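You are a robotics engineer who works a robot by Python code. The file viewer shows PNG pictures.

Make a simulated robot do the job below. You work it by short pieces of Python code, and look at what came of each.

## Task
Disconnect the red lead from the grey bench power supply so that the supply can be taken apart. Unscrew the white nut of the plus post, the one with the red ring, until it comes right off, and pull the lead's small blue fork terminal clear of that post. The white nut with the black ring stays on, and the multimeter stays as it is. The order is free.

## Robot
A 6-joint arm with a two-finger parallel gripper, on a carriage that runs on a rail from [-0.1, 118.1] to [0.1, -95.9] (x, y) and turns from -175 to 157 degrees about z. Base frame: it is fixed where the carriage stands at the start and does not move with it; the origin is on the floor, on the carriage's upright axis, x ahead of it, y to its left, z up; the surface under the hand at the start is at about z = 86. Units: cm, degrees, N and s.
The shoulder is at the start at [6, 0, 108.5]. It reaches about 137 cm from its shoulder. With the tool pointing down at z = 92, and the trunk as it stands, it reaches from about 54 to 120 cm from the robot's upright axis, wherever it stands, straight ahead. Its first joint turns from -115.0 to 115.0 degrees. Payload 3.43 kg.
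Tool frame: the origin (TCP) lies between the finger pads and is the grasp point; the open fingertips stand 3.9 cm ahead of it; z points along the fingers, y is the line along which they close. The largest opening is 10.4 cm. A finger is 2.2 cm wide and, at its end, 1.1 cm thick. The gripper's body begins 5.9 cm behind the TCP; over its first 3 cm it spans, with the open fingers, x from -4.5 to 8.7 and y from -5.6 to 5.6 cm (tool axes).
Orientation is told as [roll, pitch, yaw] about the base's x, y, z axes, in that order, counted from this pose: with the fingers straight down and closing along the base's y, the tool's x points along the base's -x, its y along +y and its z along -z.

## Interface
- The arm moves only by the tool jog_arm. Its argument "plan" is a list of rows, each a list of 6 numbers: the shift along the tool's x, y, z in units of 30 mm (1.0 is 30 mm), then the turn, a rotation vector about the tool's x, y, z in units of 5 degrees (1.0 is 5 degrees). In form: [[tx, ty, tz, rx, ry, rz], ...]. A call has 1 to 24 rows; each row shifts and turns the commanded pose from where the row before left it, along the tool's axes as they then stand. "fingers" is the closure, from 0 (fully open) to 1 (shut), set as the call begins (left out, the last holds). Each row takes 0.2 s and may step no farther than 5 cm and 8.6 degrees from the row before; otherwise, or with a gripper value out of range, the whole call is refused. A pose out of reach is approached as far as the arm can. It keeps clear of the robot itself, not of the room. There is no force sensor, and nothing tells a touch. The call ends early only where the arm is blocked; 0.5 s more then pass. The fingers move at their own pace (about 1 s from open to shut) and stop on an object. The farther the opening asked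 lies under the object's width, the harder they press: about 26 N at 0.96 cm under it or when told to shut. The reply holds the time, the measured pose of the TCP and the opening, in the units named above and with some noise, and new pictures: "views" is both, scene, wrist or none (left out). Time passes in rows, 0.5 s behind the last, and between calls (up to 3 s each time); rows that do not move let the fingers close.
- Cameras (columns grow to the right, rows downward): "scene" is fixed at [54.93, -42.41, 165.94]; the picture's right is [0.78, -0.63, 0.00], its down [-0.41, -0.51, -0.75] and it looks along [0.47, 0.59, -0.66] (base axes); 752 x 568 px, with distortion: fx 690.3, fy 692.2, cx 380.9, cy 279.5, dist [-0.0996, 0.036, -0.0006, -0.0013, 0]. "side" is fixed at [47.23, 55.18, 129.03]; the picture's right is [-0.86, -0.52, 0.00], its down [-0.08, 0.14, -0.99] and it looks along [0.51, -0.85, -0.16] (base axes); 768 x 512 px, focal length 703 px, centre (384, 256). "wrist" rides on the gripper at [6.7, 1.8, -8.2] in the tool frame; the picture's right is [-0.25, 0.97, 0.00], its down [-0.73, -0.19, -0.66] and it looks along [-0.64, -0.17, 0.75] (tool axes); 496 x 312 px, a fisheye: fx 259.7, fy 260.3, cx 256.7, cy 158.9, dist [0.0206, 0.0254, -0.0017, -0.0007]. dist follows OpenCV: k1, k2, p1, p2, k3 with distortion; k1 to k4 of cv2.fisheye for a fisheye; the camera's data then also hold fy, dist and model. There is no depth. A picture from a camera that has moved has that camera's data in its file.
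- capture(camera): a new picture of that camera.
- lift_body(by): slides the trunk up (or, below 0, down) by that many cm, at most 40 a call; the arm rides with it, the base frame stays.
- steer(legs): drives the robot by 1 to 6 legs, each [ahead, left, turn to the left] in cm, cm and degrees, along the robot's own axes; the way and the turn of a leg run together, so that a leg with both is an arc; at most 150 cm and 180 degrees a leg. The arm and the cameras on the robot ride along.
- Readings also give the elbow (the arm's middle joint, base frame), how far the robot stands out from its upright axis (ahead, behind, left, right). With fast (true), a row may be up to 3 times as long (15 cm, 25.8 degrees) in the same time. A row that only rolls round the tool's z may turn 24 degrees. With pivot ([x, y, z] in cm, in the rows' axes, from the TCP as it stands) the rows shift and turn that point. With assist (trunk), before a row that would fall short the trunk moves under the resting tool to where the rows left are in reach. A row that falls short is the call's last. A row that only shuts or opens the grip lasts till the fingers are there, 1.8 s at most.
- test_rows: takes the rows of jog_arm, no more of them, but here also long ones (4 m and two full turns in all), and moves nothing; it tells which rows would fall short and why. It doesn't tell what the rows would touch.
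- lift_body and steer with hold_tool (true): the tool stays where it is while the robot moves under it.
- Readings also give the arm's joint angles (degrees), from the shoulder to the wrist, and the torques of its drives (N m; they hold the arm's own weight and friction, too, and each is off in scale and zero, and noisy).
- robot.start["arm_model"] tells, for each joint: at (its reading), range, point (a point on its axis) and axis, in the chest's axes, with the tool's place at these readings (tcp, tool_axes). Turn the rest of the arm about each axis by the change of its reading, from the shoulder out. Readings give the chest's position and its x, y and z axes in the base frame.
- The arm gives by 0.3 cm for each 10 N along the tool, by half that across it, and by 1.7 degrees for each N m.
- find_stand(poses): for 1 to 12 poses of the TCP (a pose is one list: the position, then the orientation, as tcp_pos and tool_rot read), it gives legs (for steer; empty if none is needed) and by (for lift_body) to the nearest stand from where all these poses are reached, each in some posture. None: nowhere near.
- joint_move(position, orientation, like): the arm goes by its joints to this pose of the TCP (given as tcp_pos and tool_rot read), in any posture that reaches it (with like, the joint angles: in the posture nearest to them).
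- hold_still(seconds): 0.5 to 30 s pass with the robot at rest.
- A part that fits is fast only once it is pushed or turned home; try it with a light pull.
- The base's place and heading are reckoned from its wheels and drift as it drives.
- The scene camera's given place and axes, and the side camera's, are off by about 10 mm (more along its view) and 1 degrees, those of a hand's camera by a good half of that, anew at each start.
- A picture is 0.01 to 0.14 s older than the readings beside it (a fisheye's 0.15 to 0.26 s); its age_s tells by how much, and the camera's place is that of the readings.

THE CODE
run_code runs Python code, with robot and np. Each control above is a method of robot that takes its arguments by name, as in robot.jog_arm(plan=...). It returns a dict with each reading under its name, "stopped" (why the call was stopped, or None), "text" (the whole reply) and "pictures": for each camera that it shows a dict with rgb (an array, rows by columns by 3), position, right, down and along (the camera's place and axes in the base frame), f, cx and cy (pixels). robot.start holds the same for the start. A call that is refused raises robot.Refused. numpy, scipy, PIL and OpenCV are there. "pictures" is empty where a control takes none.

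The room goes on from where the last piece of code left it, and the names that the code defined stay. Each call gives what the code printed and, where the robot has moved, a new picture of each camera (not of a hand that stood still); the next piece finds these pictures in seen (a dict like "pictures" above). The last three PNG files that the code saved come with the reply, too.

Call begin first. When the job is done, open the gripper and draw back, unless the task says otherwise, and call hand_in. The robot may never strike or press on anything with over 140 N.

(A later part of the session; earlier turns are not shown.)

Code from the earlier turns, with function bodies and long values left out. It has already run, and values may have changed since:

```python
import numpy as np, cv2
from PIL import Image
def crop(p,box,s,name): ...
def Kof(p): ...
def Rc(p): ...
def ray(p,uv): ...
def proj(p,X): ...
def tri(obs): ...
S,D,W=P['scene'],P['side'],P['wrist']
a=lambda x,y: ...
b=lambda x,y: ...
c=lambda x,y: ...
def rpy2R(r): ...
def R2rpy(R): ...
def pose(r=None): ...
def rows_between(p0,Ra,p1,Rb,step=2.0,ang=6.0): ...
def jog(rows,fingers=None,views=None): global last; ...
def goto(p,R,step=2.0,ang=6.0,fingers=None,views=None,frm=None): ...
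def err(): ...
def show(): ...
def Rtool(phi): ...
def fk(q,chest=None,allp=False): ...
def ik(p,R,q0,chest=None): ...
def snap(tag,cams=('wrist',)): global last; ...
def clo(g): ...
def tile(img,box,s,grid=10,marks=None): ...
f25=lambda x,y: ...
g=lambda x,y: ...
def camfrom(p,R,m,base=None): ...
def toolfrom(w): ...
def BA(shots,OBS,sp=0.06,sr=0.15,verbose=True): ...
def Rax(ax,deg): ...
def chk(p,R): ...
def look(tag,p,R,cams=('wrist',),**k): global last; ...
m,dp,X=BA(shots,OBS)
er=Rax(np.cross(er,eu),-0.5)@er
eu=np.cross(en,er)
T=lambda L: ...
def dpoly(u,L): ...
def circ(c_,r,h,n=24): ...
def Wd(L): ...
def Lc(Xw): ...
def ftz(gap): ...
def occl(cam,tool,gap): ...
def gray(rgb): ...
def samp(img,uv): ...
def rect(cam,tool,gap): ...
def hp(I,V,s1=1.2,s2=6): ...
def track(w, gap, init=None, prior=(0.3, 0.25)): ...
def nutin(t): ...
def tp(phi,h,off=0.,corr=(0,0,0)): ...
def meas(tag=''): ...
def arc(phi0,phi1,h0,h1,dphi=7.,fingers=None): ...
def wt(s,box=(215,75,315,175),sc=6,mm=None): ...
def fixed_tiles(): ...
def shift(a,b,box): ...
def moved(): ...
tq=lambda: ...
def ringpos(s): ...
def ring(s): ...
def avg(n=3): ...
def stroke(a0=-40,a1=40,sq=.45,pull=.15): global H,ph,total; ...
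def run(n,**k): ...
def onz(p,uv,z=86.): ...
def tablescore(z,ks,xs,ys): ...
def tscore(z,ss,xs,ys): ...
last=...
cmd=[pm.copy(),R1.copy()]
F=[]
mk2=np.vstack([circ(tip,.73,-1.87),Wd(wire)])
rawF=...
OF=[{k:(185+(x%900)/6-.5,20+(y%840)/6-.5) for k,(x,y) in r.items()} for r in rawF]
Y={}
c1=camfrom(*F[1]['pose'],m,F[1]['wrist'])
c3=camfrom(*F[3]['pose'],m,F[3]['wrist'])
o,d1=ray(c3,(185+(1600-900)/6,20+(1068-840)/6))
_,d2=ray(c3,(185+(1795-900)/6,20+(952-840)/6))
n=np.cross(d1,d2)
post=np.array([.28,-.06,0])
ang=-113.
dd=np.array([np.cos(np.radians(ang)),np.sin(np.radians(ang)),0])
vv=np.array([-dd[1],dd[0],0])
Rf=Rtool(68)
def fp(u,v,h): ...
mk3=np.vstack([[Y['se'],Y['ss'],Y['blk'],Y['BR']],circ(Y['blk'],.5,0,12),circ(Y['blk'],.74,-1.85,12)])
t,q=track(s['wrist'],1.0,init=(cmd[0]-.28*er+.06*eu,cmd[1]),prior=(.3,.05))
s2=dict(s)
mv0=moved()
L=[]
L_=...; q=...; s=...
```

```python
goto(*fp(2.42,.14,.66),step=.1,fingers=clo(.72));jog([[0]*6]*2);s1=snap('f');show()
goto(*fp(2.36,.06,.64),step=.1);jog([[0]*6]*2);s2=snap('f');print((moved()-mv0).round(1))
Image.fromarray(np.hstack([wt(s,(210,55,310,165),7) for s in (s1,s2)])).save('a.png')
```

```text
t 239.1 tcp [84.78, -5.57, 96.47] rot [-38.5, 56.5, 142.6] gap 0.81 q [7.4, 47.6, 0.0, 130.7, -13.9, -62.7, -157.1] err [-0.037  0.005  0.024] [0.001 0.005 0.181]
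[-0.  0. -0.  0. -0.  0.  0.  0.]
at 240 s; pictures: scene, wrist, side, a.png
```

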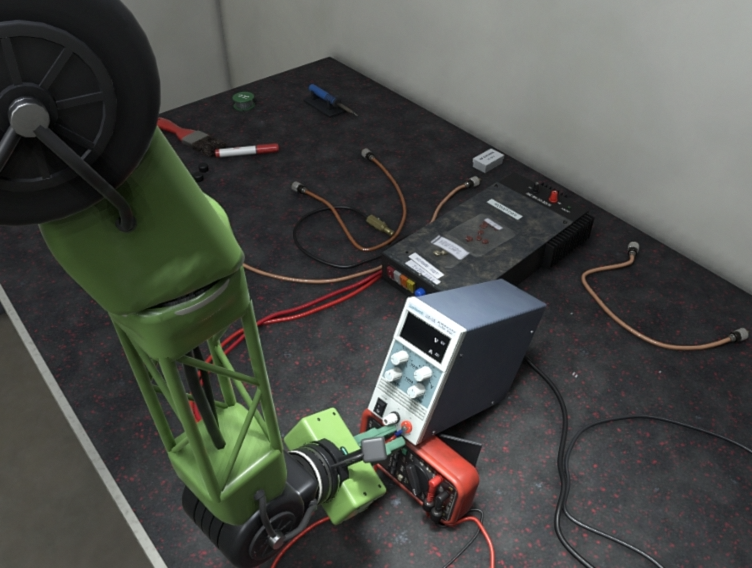

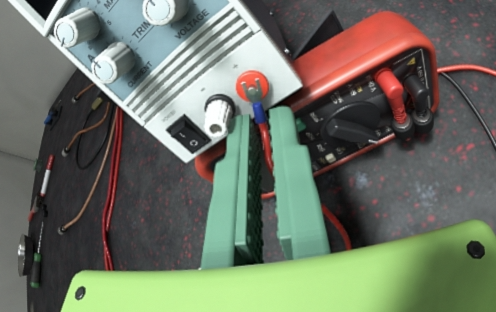

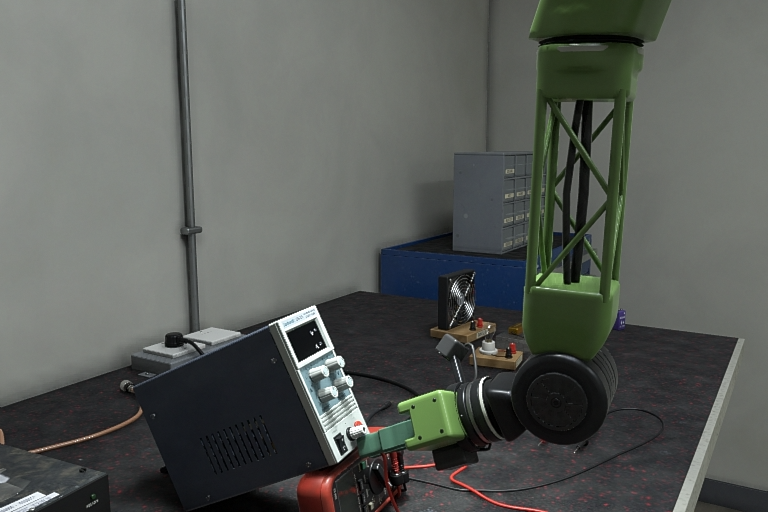

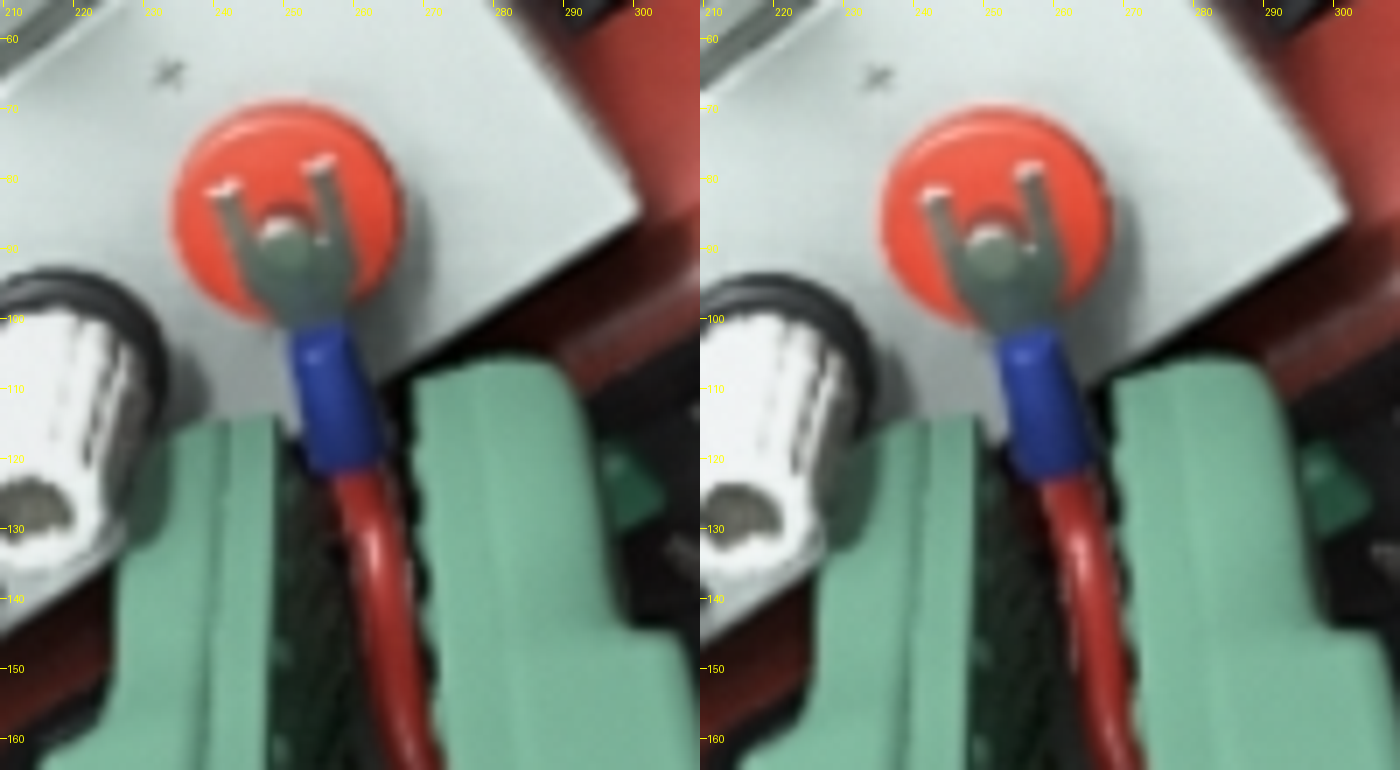

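```python
jog([[0]*6]*3,fingers=1.0);show();L=[snap('f')];print((moved()-mv0).round(1),tq())
for du in (.25,.55,1.0):
    goto(*fp(2.36+du,.06,.64+.08*du),step=.1);jog([[0]*6]);L.append(snap('f'));mv=moved()-mv0;print(du,Lc(pose()[0])@dd,last['finger_gap'],mv.round(1),tq())
    if np.abs(mv).max()>1.2: print('supply follows');break
Image.fromarray(np.hstack([wt(s,(222,40,292,150),6.4) for s in L])).save('a.png')
```

```text
t 241.4 tcp [84.9, -5.57, 96.53] rot [-38.5, 56.5, 142.6] gap 0.56 q [7.3, 47.5, 0.0, 130.7, -13.8, -62.6, -157.1] err [ 0.033 -0.051  0.015] [0.001 0.005 0.181]
[-0.  0. -0.  0. -0.  0.  0.  0.] [ -0.58 -63.8   -0.8   -3.76   0.05  -0.77   0.33]
0.25 2.4270857238323207 0.56 [-0.  0.  0.  0. -0.  0. -0.  0.] [ -0.08 -63.32  -0.94  -3.78   0.04  -0.57   0.2 ]
0.55 2.7600914011185 0.56 [-0.  0.  0.  0. -0.  0. -0.  0.] [  0.71 -62.88  -1.55  -3.09   0.08  -0.76   0.11]
1.0 3.2725962650249625 0.56 [-0.  0. -0.  0. -0.  0. -0.  0.] [  1.33 -63.04  -1.15  -2.91   0.03  -0.68   0.36]
at 246 s; pictures: scene, wrist, side, a.png
```

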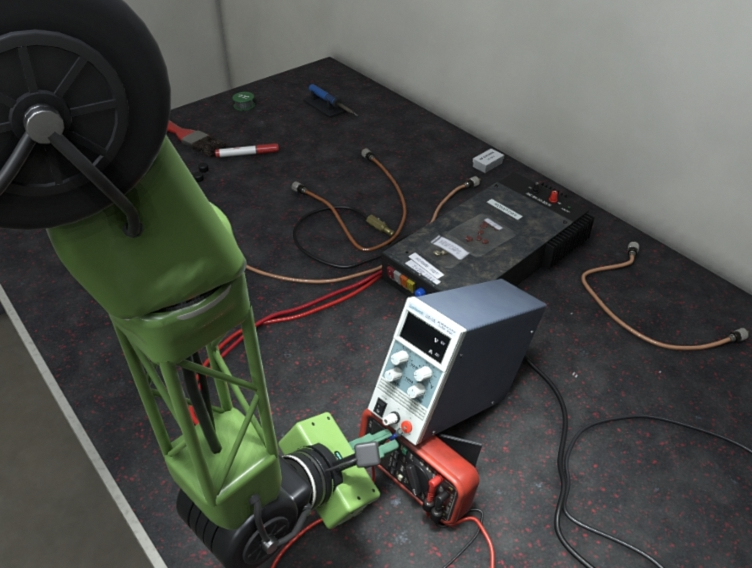

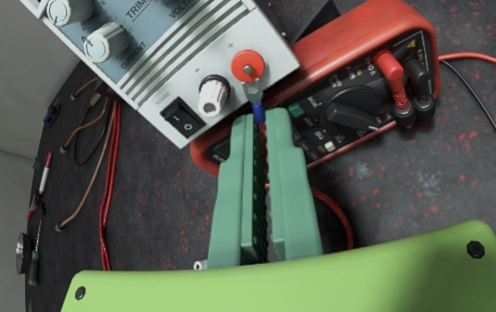

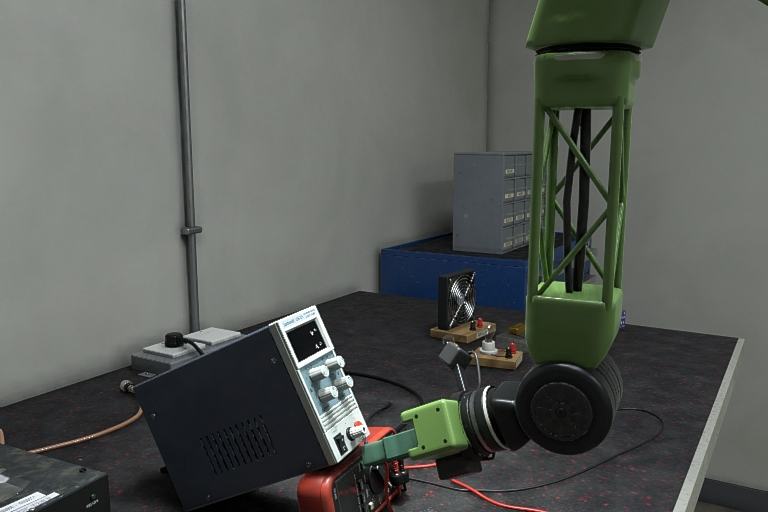

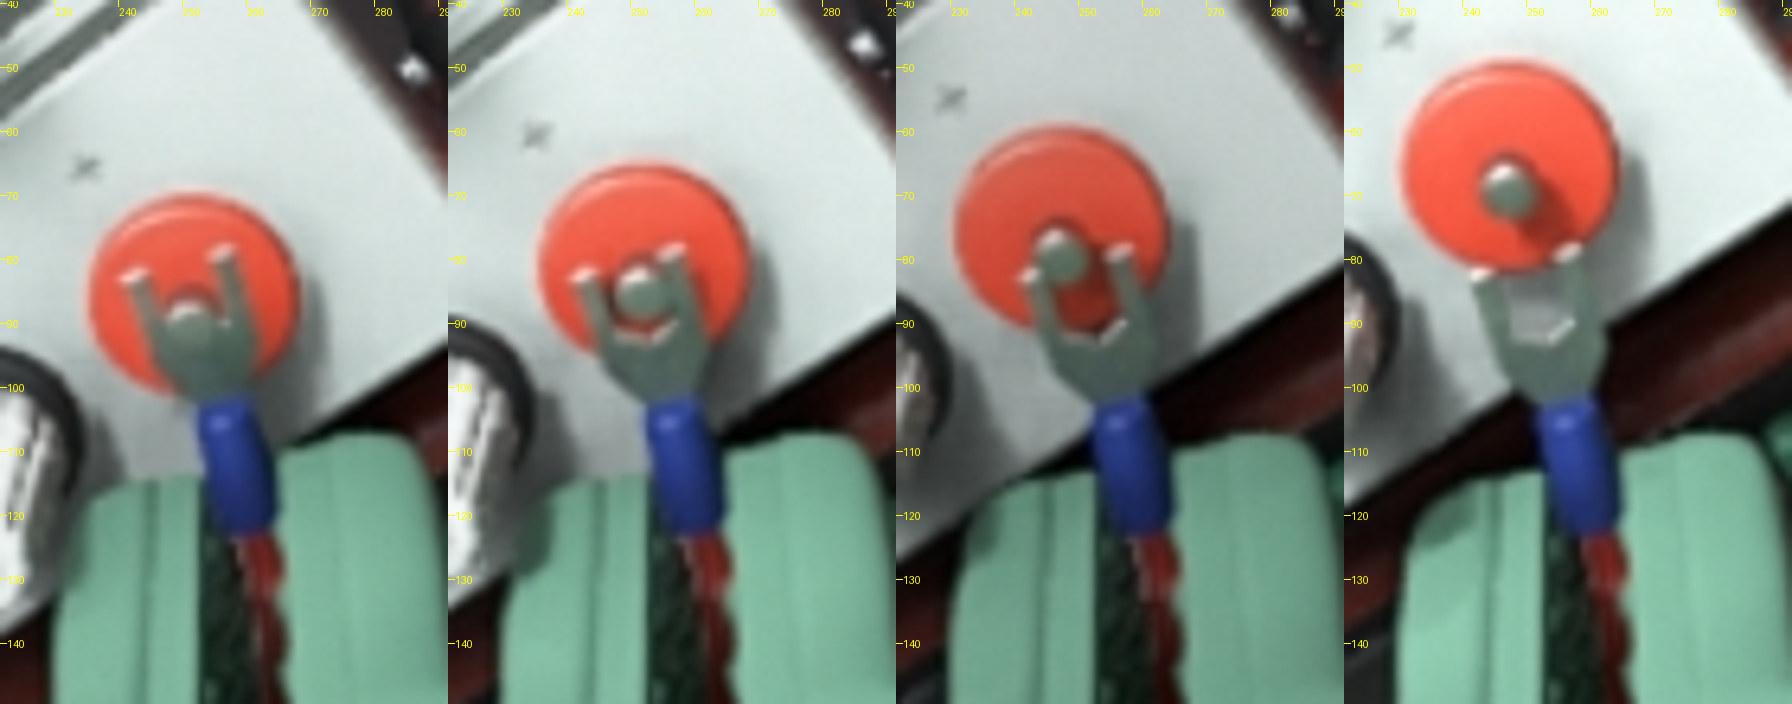

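```python
goto(*fp(3.5,.06,5.5),step=.6);s1=snap('f');show()
def Rp(pitch,yaw,phi):
    z=np.array([np.cos(np.radians(pitch))*np.cos(np.radians(yaw)),np.cos(np.radians(pitch))*np.sin(np.radians(yaw)),-np.sin(np.radians(pitch))])
    r=np.array([np.sin(np.radians(yaw)),-np.cos(np.radians(yaw)),0]);u=np.cross(r,z)
    x=np.cos(np.radians(phi))*r+np.sin(np.radians(phi))*u;return np.array([x,np.cross(z,x),z]).T
Rl=Rp(55,-7,72);pa=np.array([77.5,-9,95.]);pb=np.array([77.5,-9,89.3])
print(ik(pa,Rl,last['joint angles']),ik(pb,Rl,last['joint angles']))
for uv in ((435,522),(452,525),(490,540),(445,565)): print(uv,onz(S,uv,87.3))
chk(pa,Rl);goto(pa,Rl,step=.6,ang=3);jog([[0]*6]*2);show();print((moved()-mv0).round(1))
```

```text
t 247.7 tcp [79.92, -5.69, 97.84] rot [-38.6, 56.5, 142.6] gap 0.56 q [8.1, 45.9, 0.0, 136.8, -14.1, -67.0, -158.3] err [-0.091 -0.091  0.17 ] [0.101 0.005 0.181]
(array([   7.172,   40.979,    0.   ,  130.885,   -0.22 ,  -26.853, -161.953]), np.float64(8.751330437938758e-20)) (array([   7.172,   46.407,    0.   ,  131.043,   -0.186,  -32.44 , -161.993]), np.float64(2.738776879637426e-19))
(435, 522) [ 88.004 -12.311  87.3  ]
(452, 525) [ 89.363 -13.963  87.3  ]
(490, 540) [ 91.572 -18.42   87.3  ]
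(445, 565) [ 85.123 -17.28   87.3  ]
t 250.7 tcp [77.53, -8.94, 95.02] rot [-11.9, 33.1, 151.7] gap 0.56 q [7.3, 41.0, 0.0, 131.0, -0.2, -27.0, -162.3] err [0.03 0.06 0.02] [-0.126 -0.019 -0.284]
[-0.  0.  0.  0. -0.  0. -0. -0.]
at 251 s; pictures: scene, wrist, side
```

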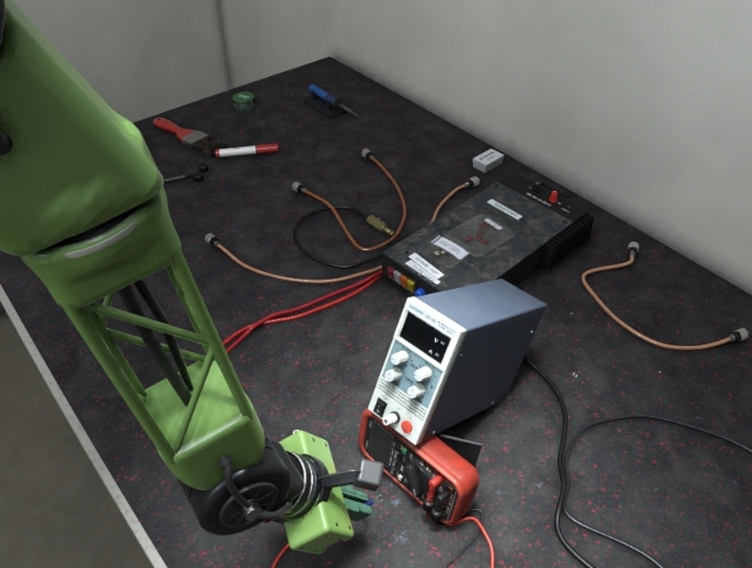

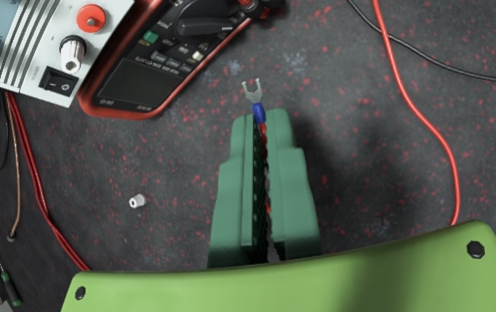

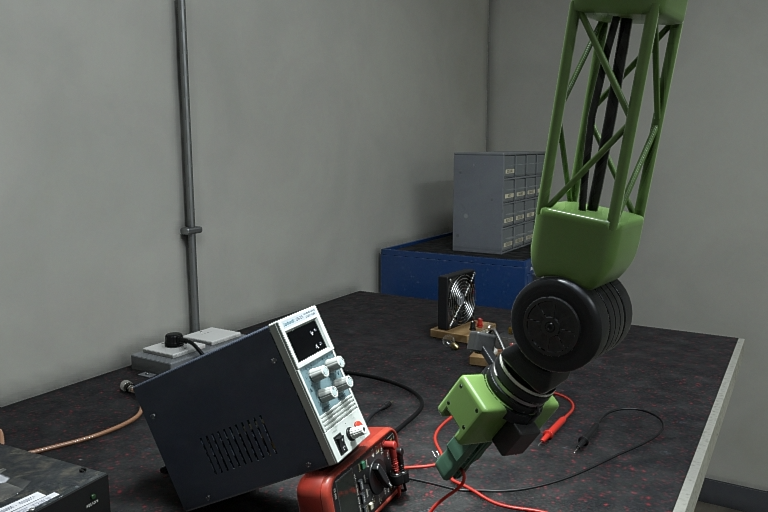

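```python
goto([78,-9,91.5],Rl,step=.5);s1=snap('l',('wrist','scene','side'));show()
goto([78.5,-9,89.5],Rl,step=.3);jog([[0]*6]*2);show();print(tq(),(moved()-mv0).round(1))
```

```text
t 252.8 tcp [77.9, -8.86, 91.62] rot [-12.0, 33.1, 151.7] gap 0.56 q [7.1, 44.3, 0.0, 130.7, 0.0, -29.9, -162.4] err [-0.1   0.14  0.12] [-0.026 -0.019 -0.284]
t 255.1 tcp [78.48, -9.05, 89.65] rot [-11.9, 33.1, 151.7] gap 0.56 q [7.1, 46.3, 0.0, 130.0, 0.0, -31.2, -162.4] err [-0.02 -0.05  0.15] [-0.126 -0.019 -0.284]
[  0.44 -62.92  -0.78  -2.96   0.09  -0.48   0.23] [-0.  0. -0. -0. -0.  0.  0.  0.]
at 255 s; pictures: scene, wrist, side
```

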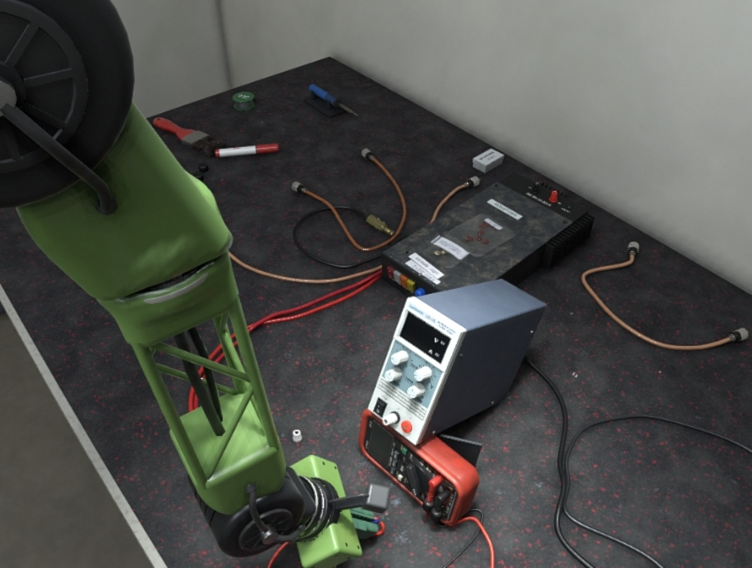

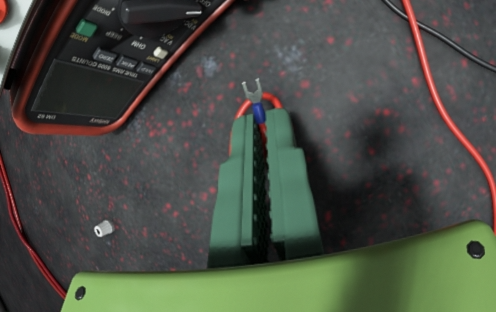

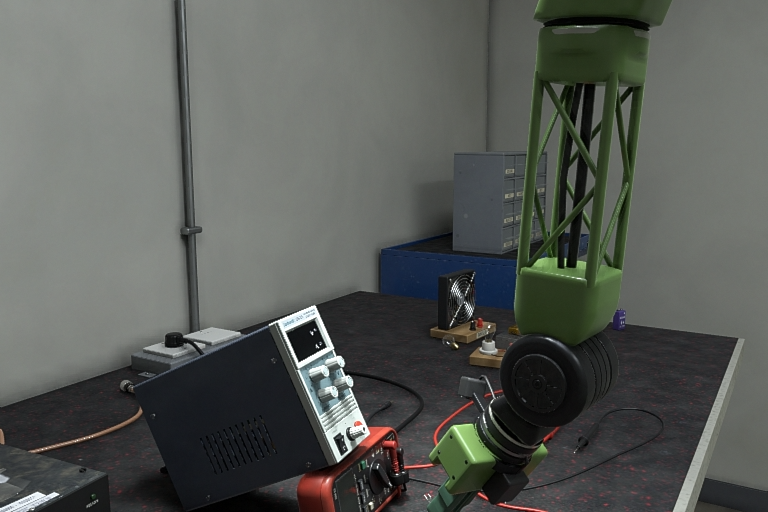

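```python
jog([[0]*6]*4,fingers=clo(1.0));s1=snap('l');show()
jog([[0]*6]*4,fingers=clo(1.8));s2=snap('l');show()
Image.fromarray(np.hstack([wt(s,(180,30,340,230),4) for s in (s1,s2)])).save('a.png')
```

```text
t 256.1 tcp [78.48, -9.05, 89.66] rot [-11.9, 33.1, 151.7] gap 0.98 q [7.1, 46.3, 0.0, 130.0, 0.0, -31.2, -162.4] err [-0.02 -0.05  0.16] [-0.126 -0.019 -0.284]
t 257.3 tcp [78.48, -9.05, 89.66] rot [-11.9, 33.1, 151.7] gap 1.8 q [7.1, 46.3, 0.0, 130.0, 0.0, -31.2, -162.4] err [-0.02 -0.05  0.16] [-0.126 -0.019 -0.284]
at 257 s; pictures: scene, wrist, side, a.png
```

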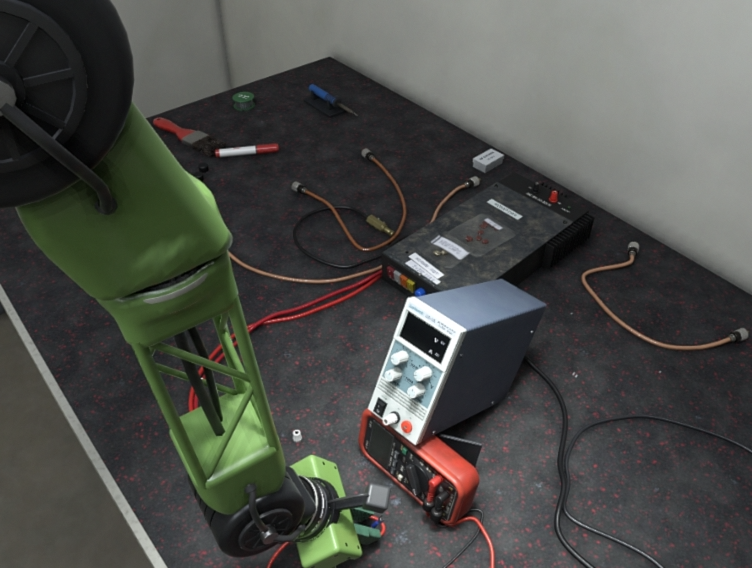

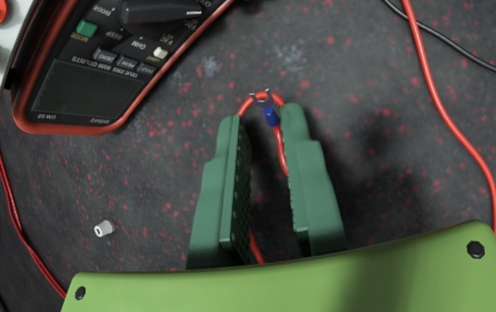

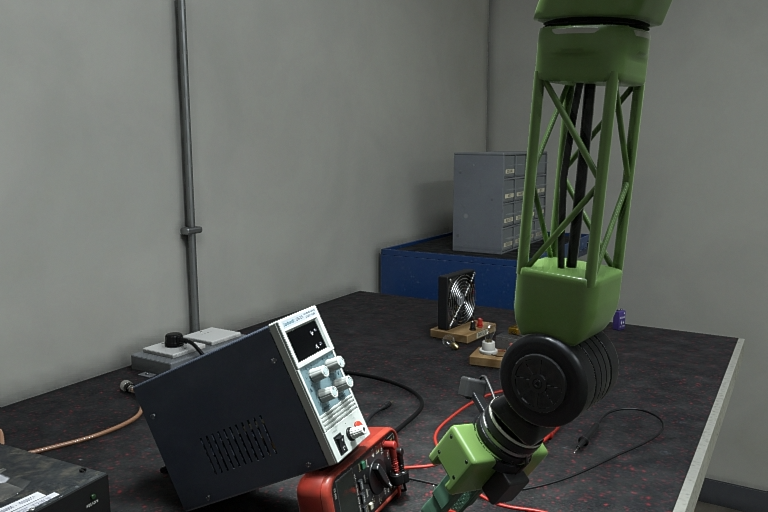

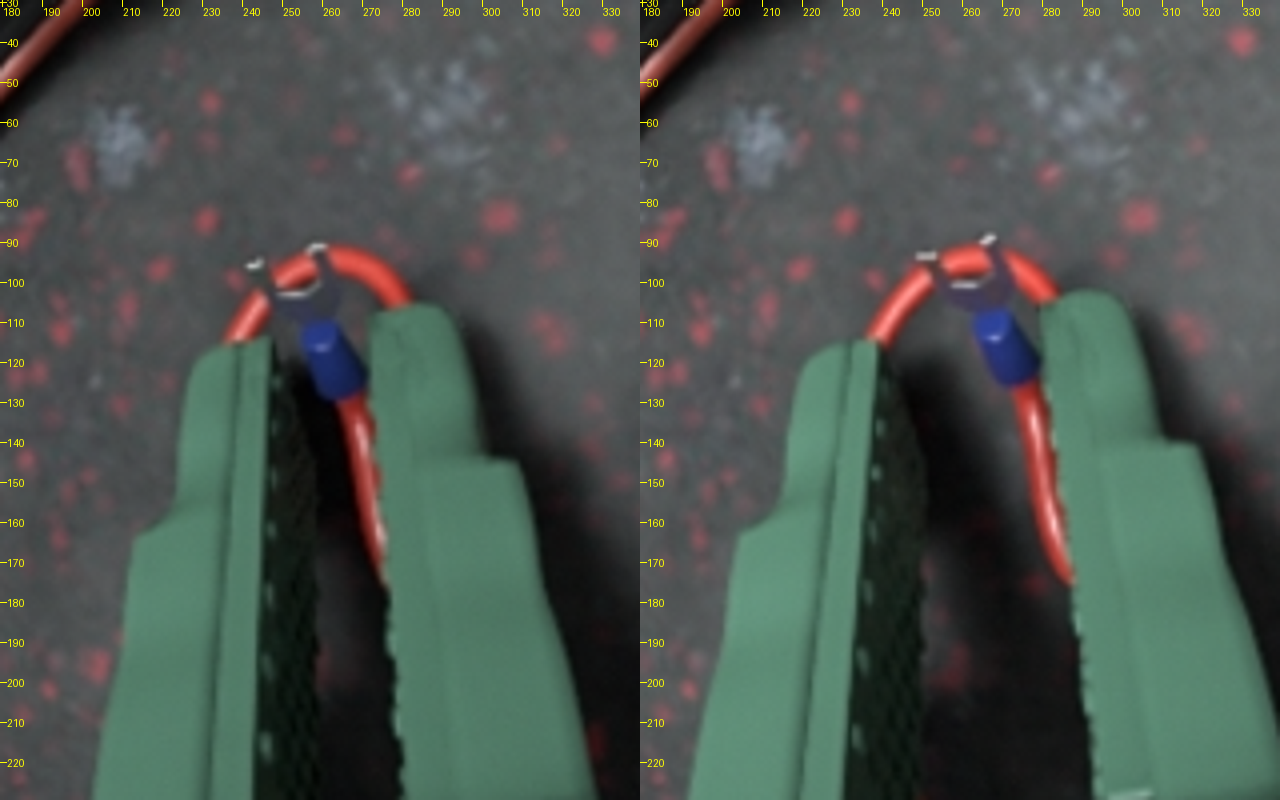

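```python
goto([78.5,-11.5,89.8],Rl,step=.25,fingers=clo(2.5));jog([[0]*6]*2);s1=snap('l');show()
Image.fromarray(wt(s1,(160,30,380,260),4)).save('a.png')
```

```text
t 260.6 tcp [78.59, -11.45, 89.98] rot [-11.9, 33.1, 151.7] gap 2.49 q [9.4, 46.0, 0.0, 129.4, -2.6, -30.4, -162.0] err [0.09 0.05 0.18] [-0.126 -0.019 -0.284]
at 261 s; pictures: scene, wrist, side, a.png
```

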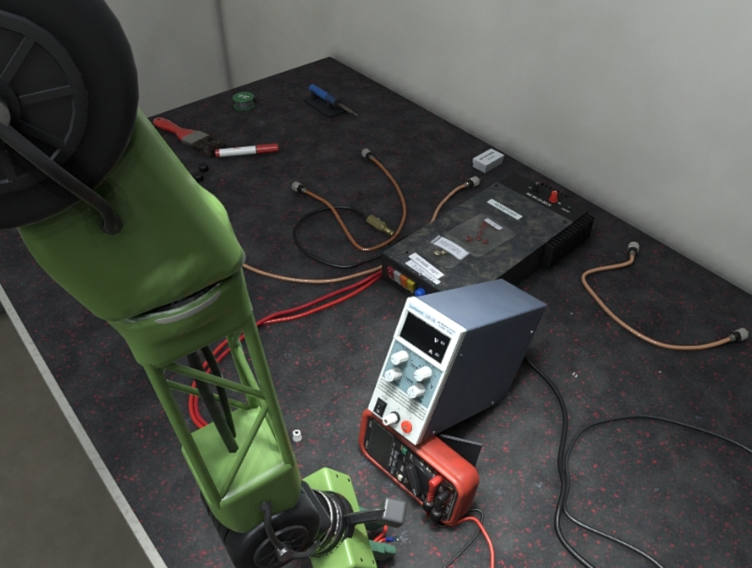

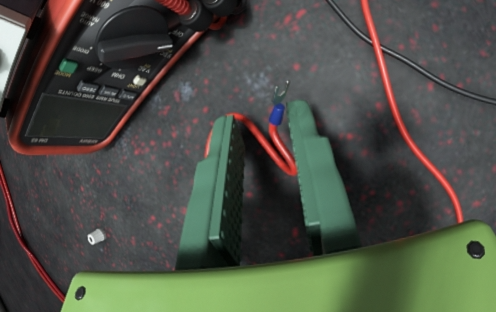

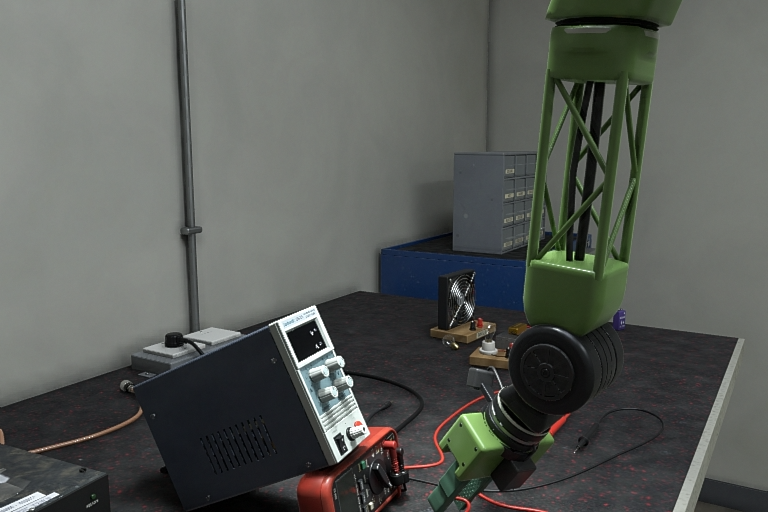

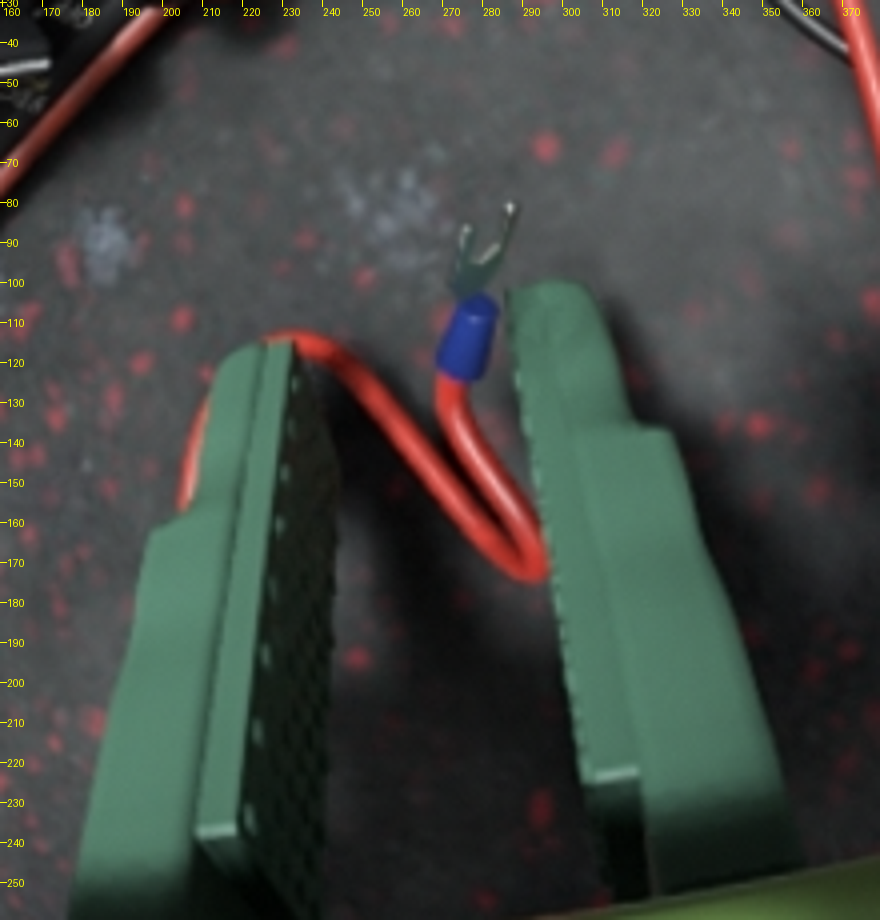

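```python
goto([78.3,-13.5,90.0],Rl,step=.25,fingers=clo(3.5));jog([[0]*6]*2);s1=snap('l')
p_=cmd[0]-Rl[:,2]*4;goto(p_,Rl,step=.3);jog([[0]*6]*2);s2=snap('l');show()
Image.fromarray(np.hstack([wt(s,(160,10,380,240),4) for s in (s1,s2)])).save('a.png')
```

```text
t 267.1 tcp [75.96, -13.36, 93.64] rot [-11.9, 33.1, 151.7] gap 3.48 q [11.5, 42.2, 0.0, 132.2, -5.1, -29.3, -161.5] err [-0.063 -0.14   0.363] [-0.126 -0.019 -0.284]
at 267 s; pictures: scene, wrist, side, a.png
```

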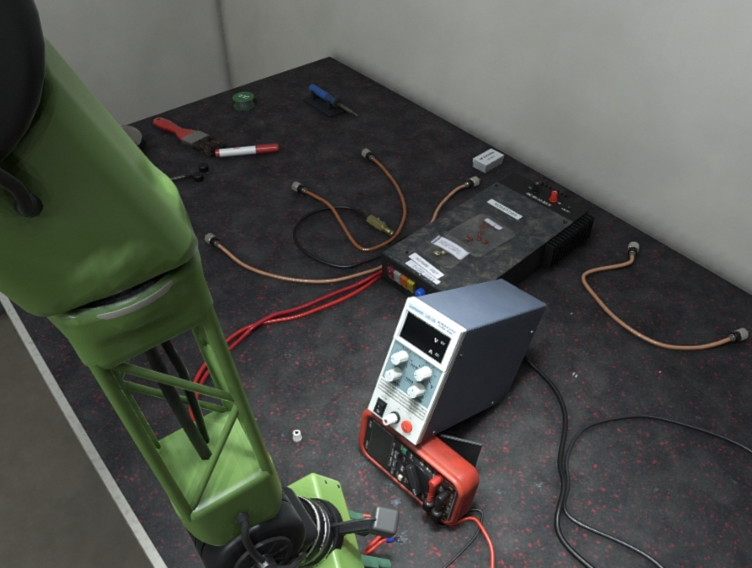

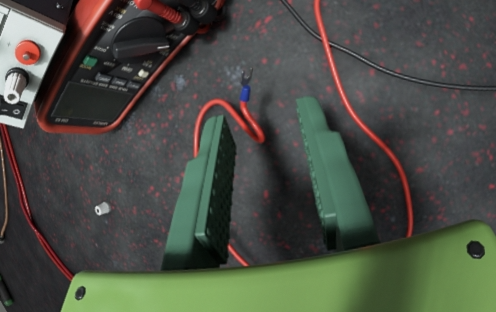

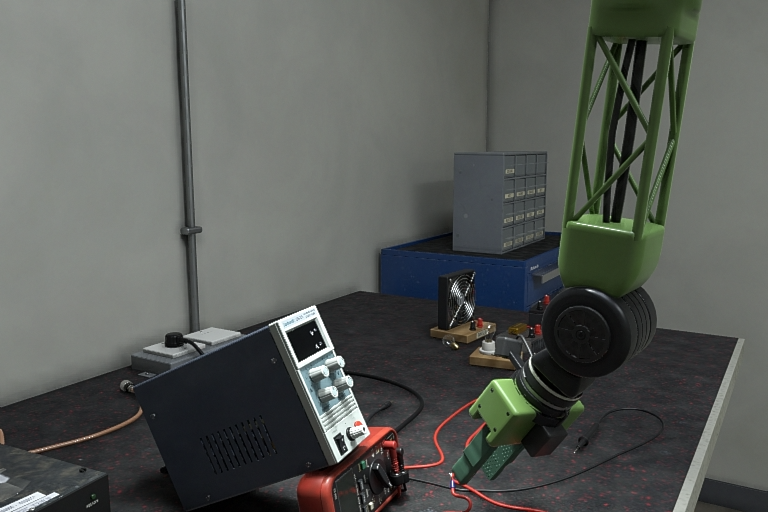

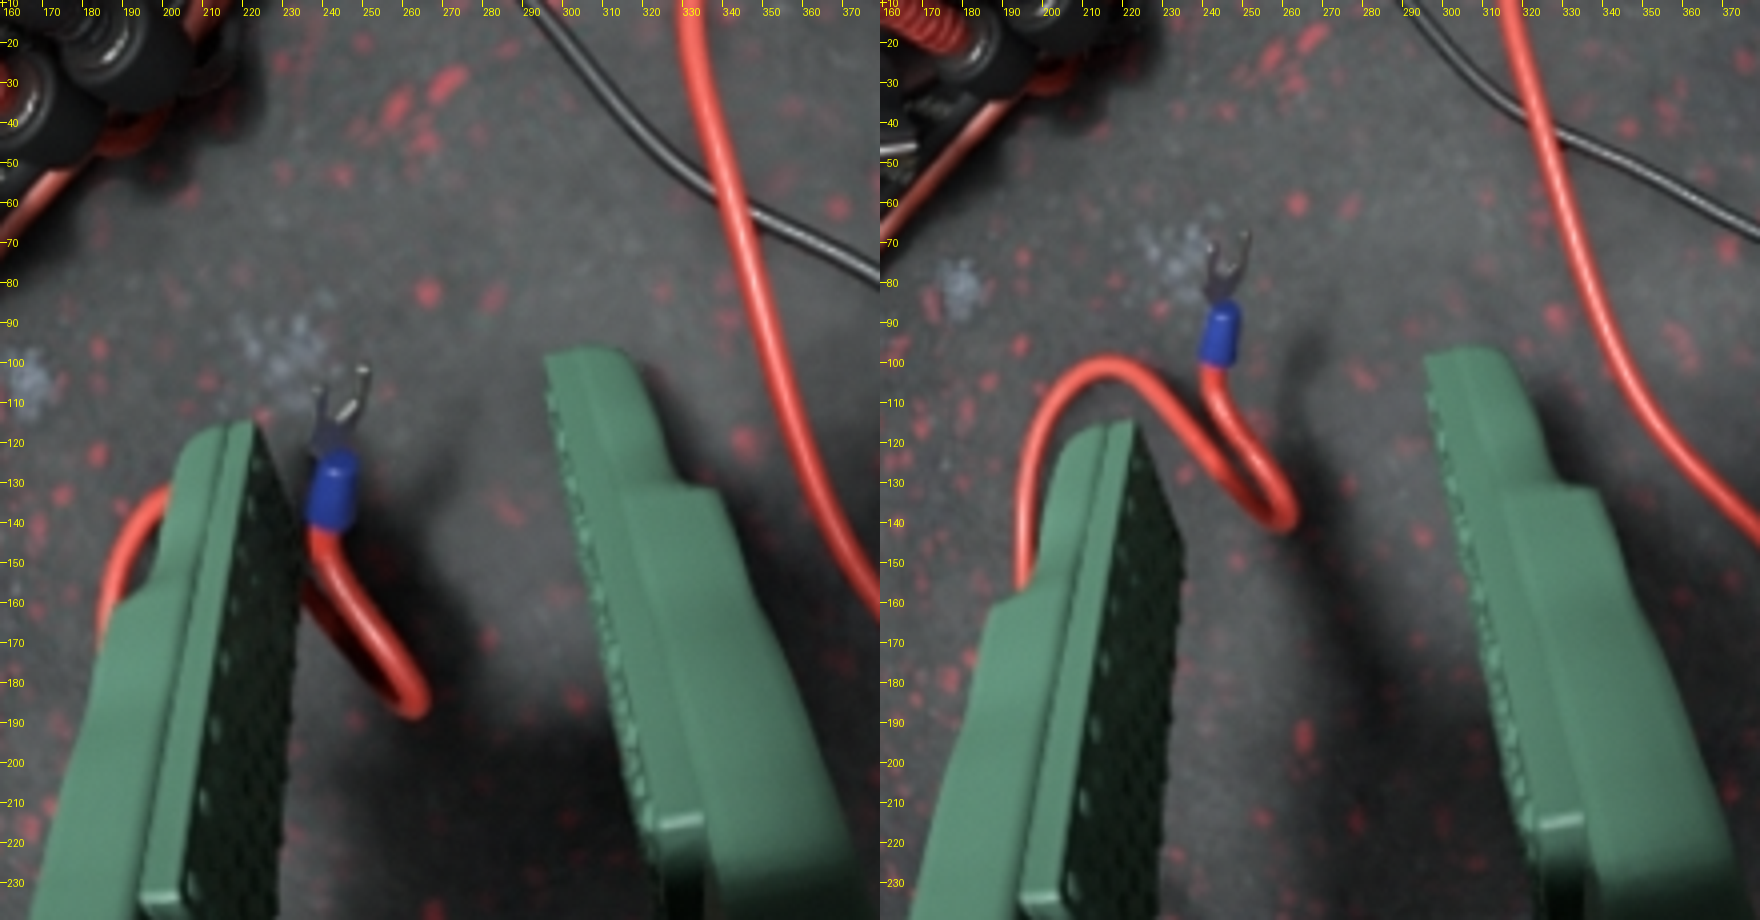

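```python
p_=np.array([72,-10,106.]);chk(p_,Rl);goto(p_,Rl,step=1.2)
Re=Rp(50,3,80);p_=np.array([70,6,124.]);chk(p_,Re);goto(p_,Re,step=2,fingers=0.0)
last=robot.hold_still(seconds=3);show();print('moved px',moved().round(1))
s=snap('end',('scene','side','wrist'))
Image.fromarray(np.hstack([tile(S['rgb'],(270,270,560,568),3,0),tile(s['scene']['rgb'],(270,270,560,568),3,0)])).save('a.png')
Image.fromarray(np.hstack([tile(D['rgb'],(270,300,600,512),2.8,0),tile(s['side']['rgb'],(270,300,600,512),2.8,0)])).save('b.png')
```

```text
t 276.1 tcp [69.96, 5.91, 124.23] rot [-9.7, 39.0, 169.9] gap 10.36 q [-5.3, 12.4, 0.0, 131.1, 3.4, -3.4, -171.5] err [-0.04 -0.09  0.23] [ 1.323 -0.253  0.148]
moved px [ 0.3  1.3  1.8 -0.2  2.2 -0.6  0.   0.4]
at 276 s; pictures: scene, wrist, side, a.png, b.png
```

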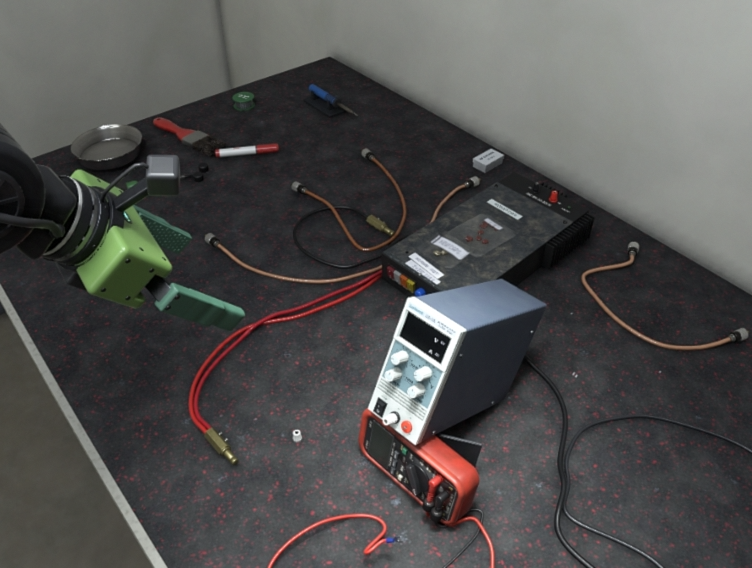

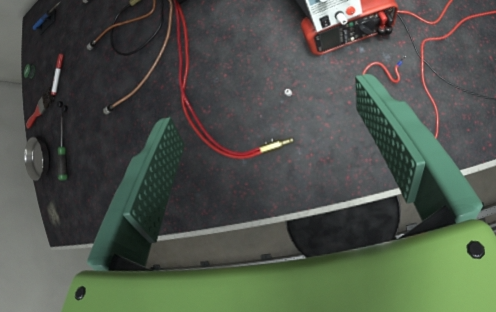

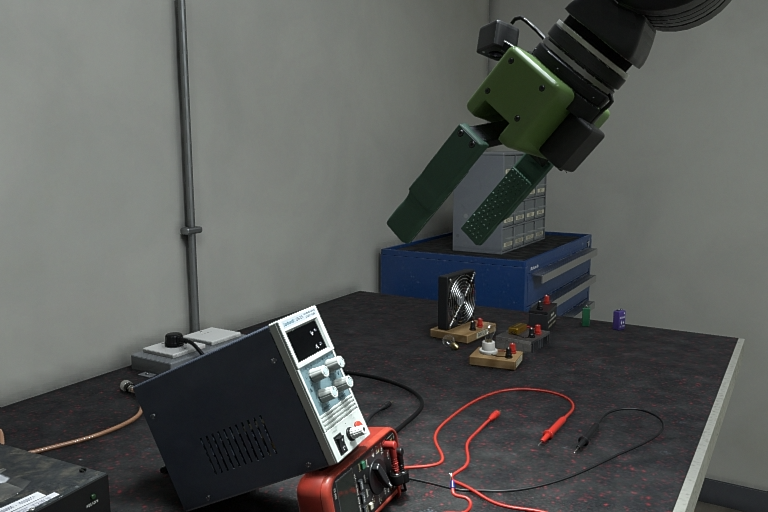

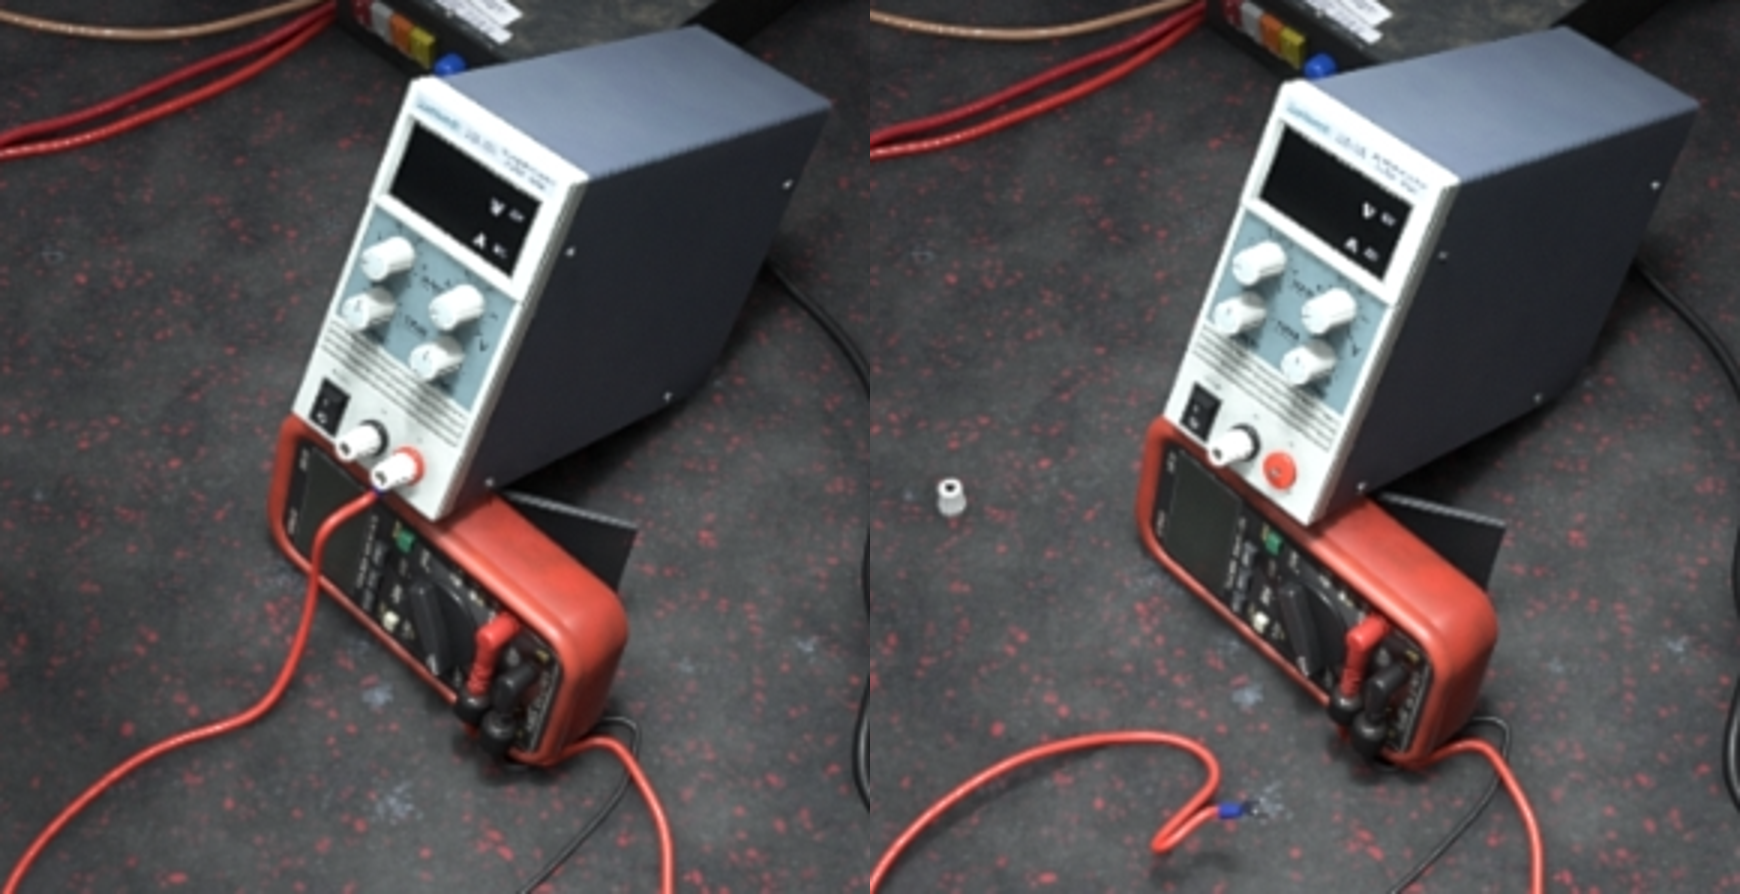

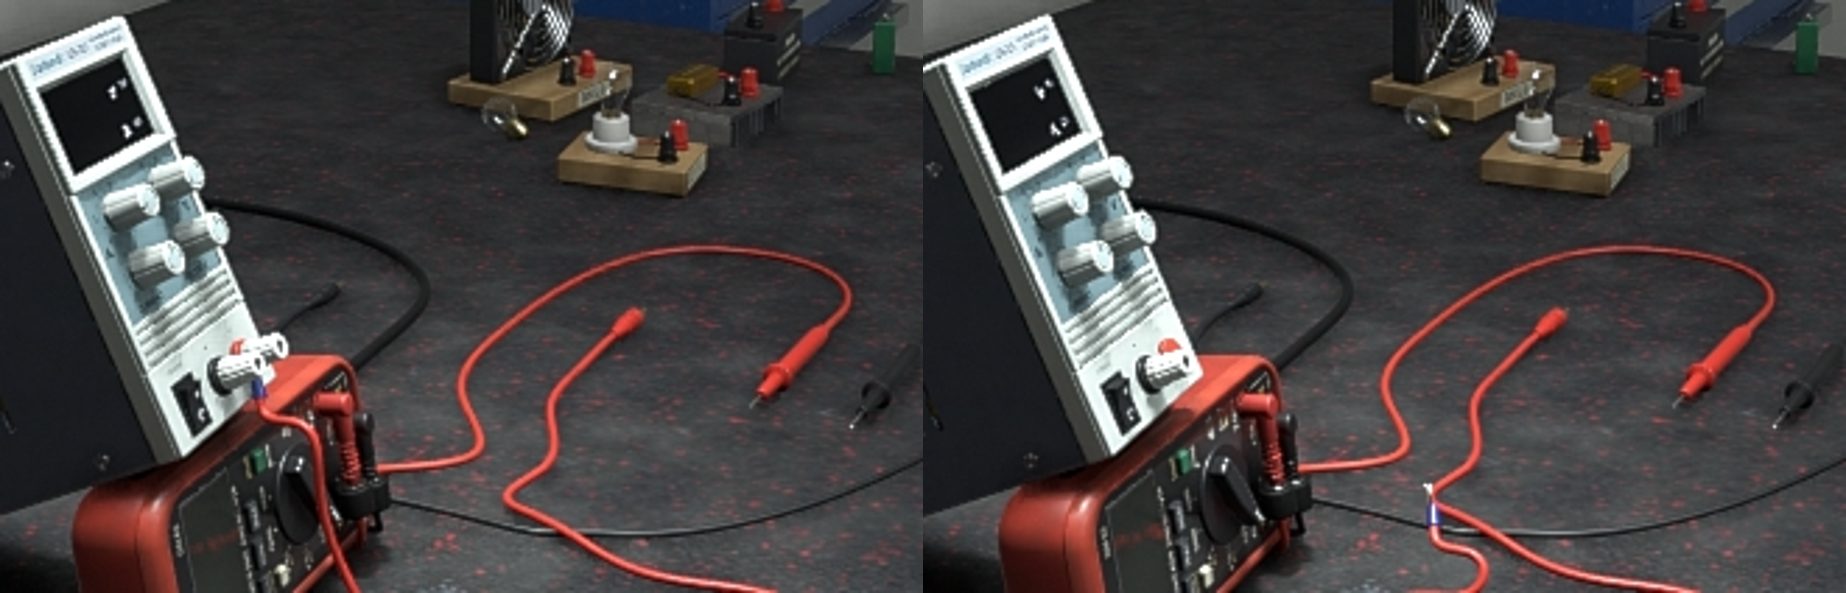

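Request:
hand_in()

```text
Handed in.
```

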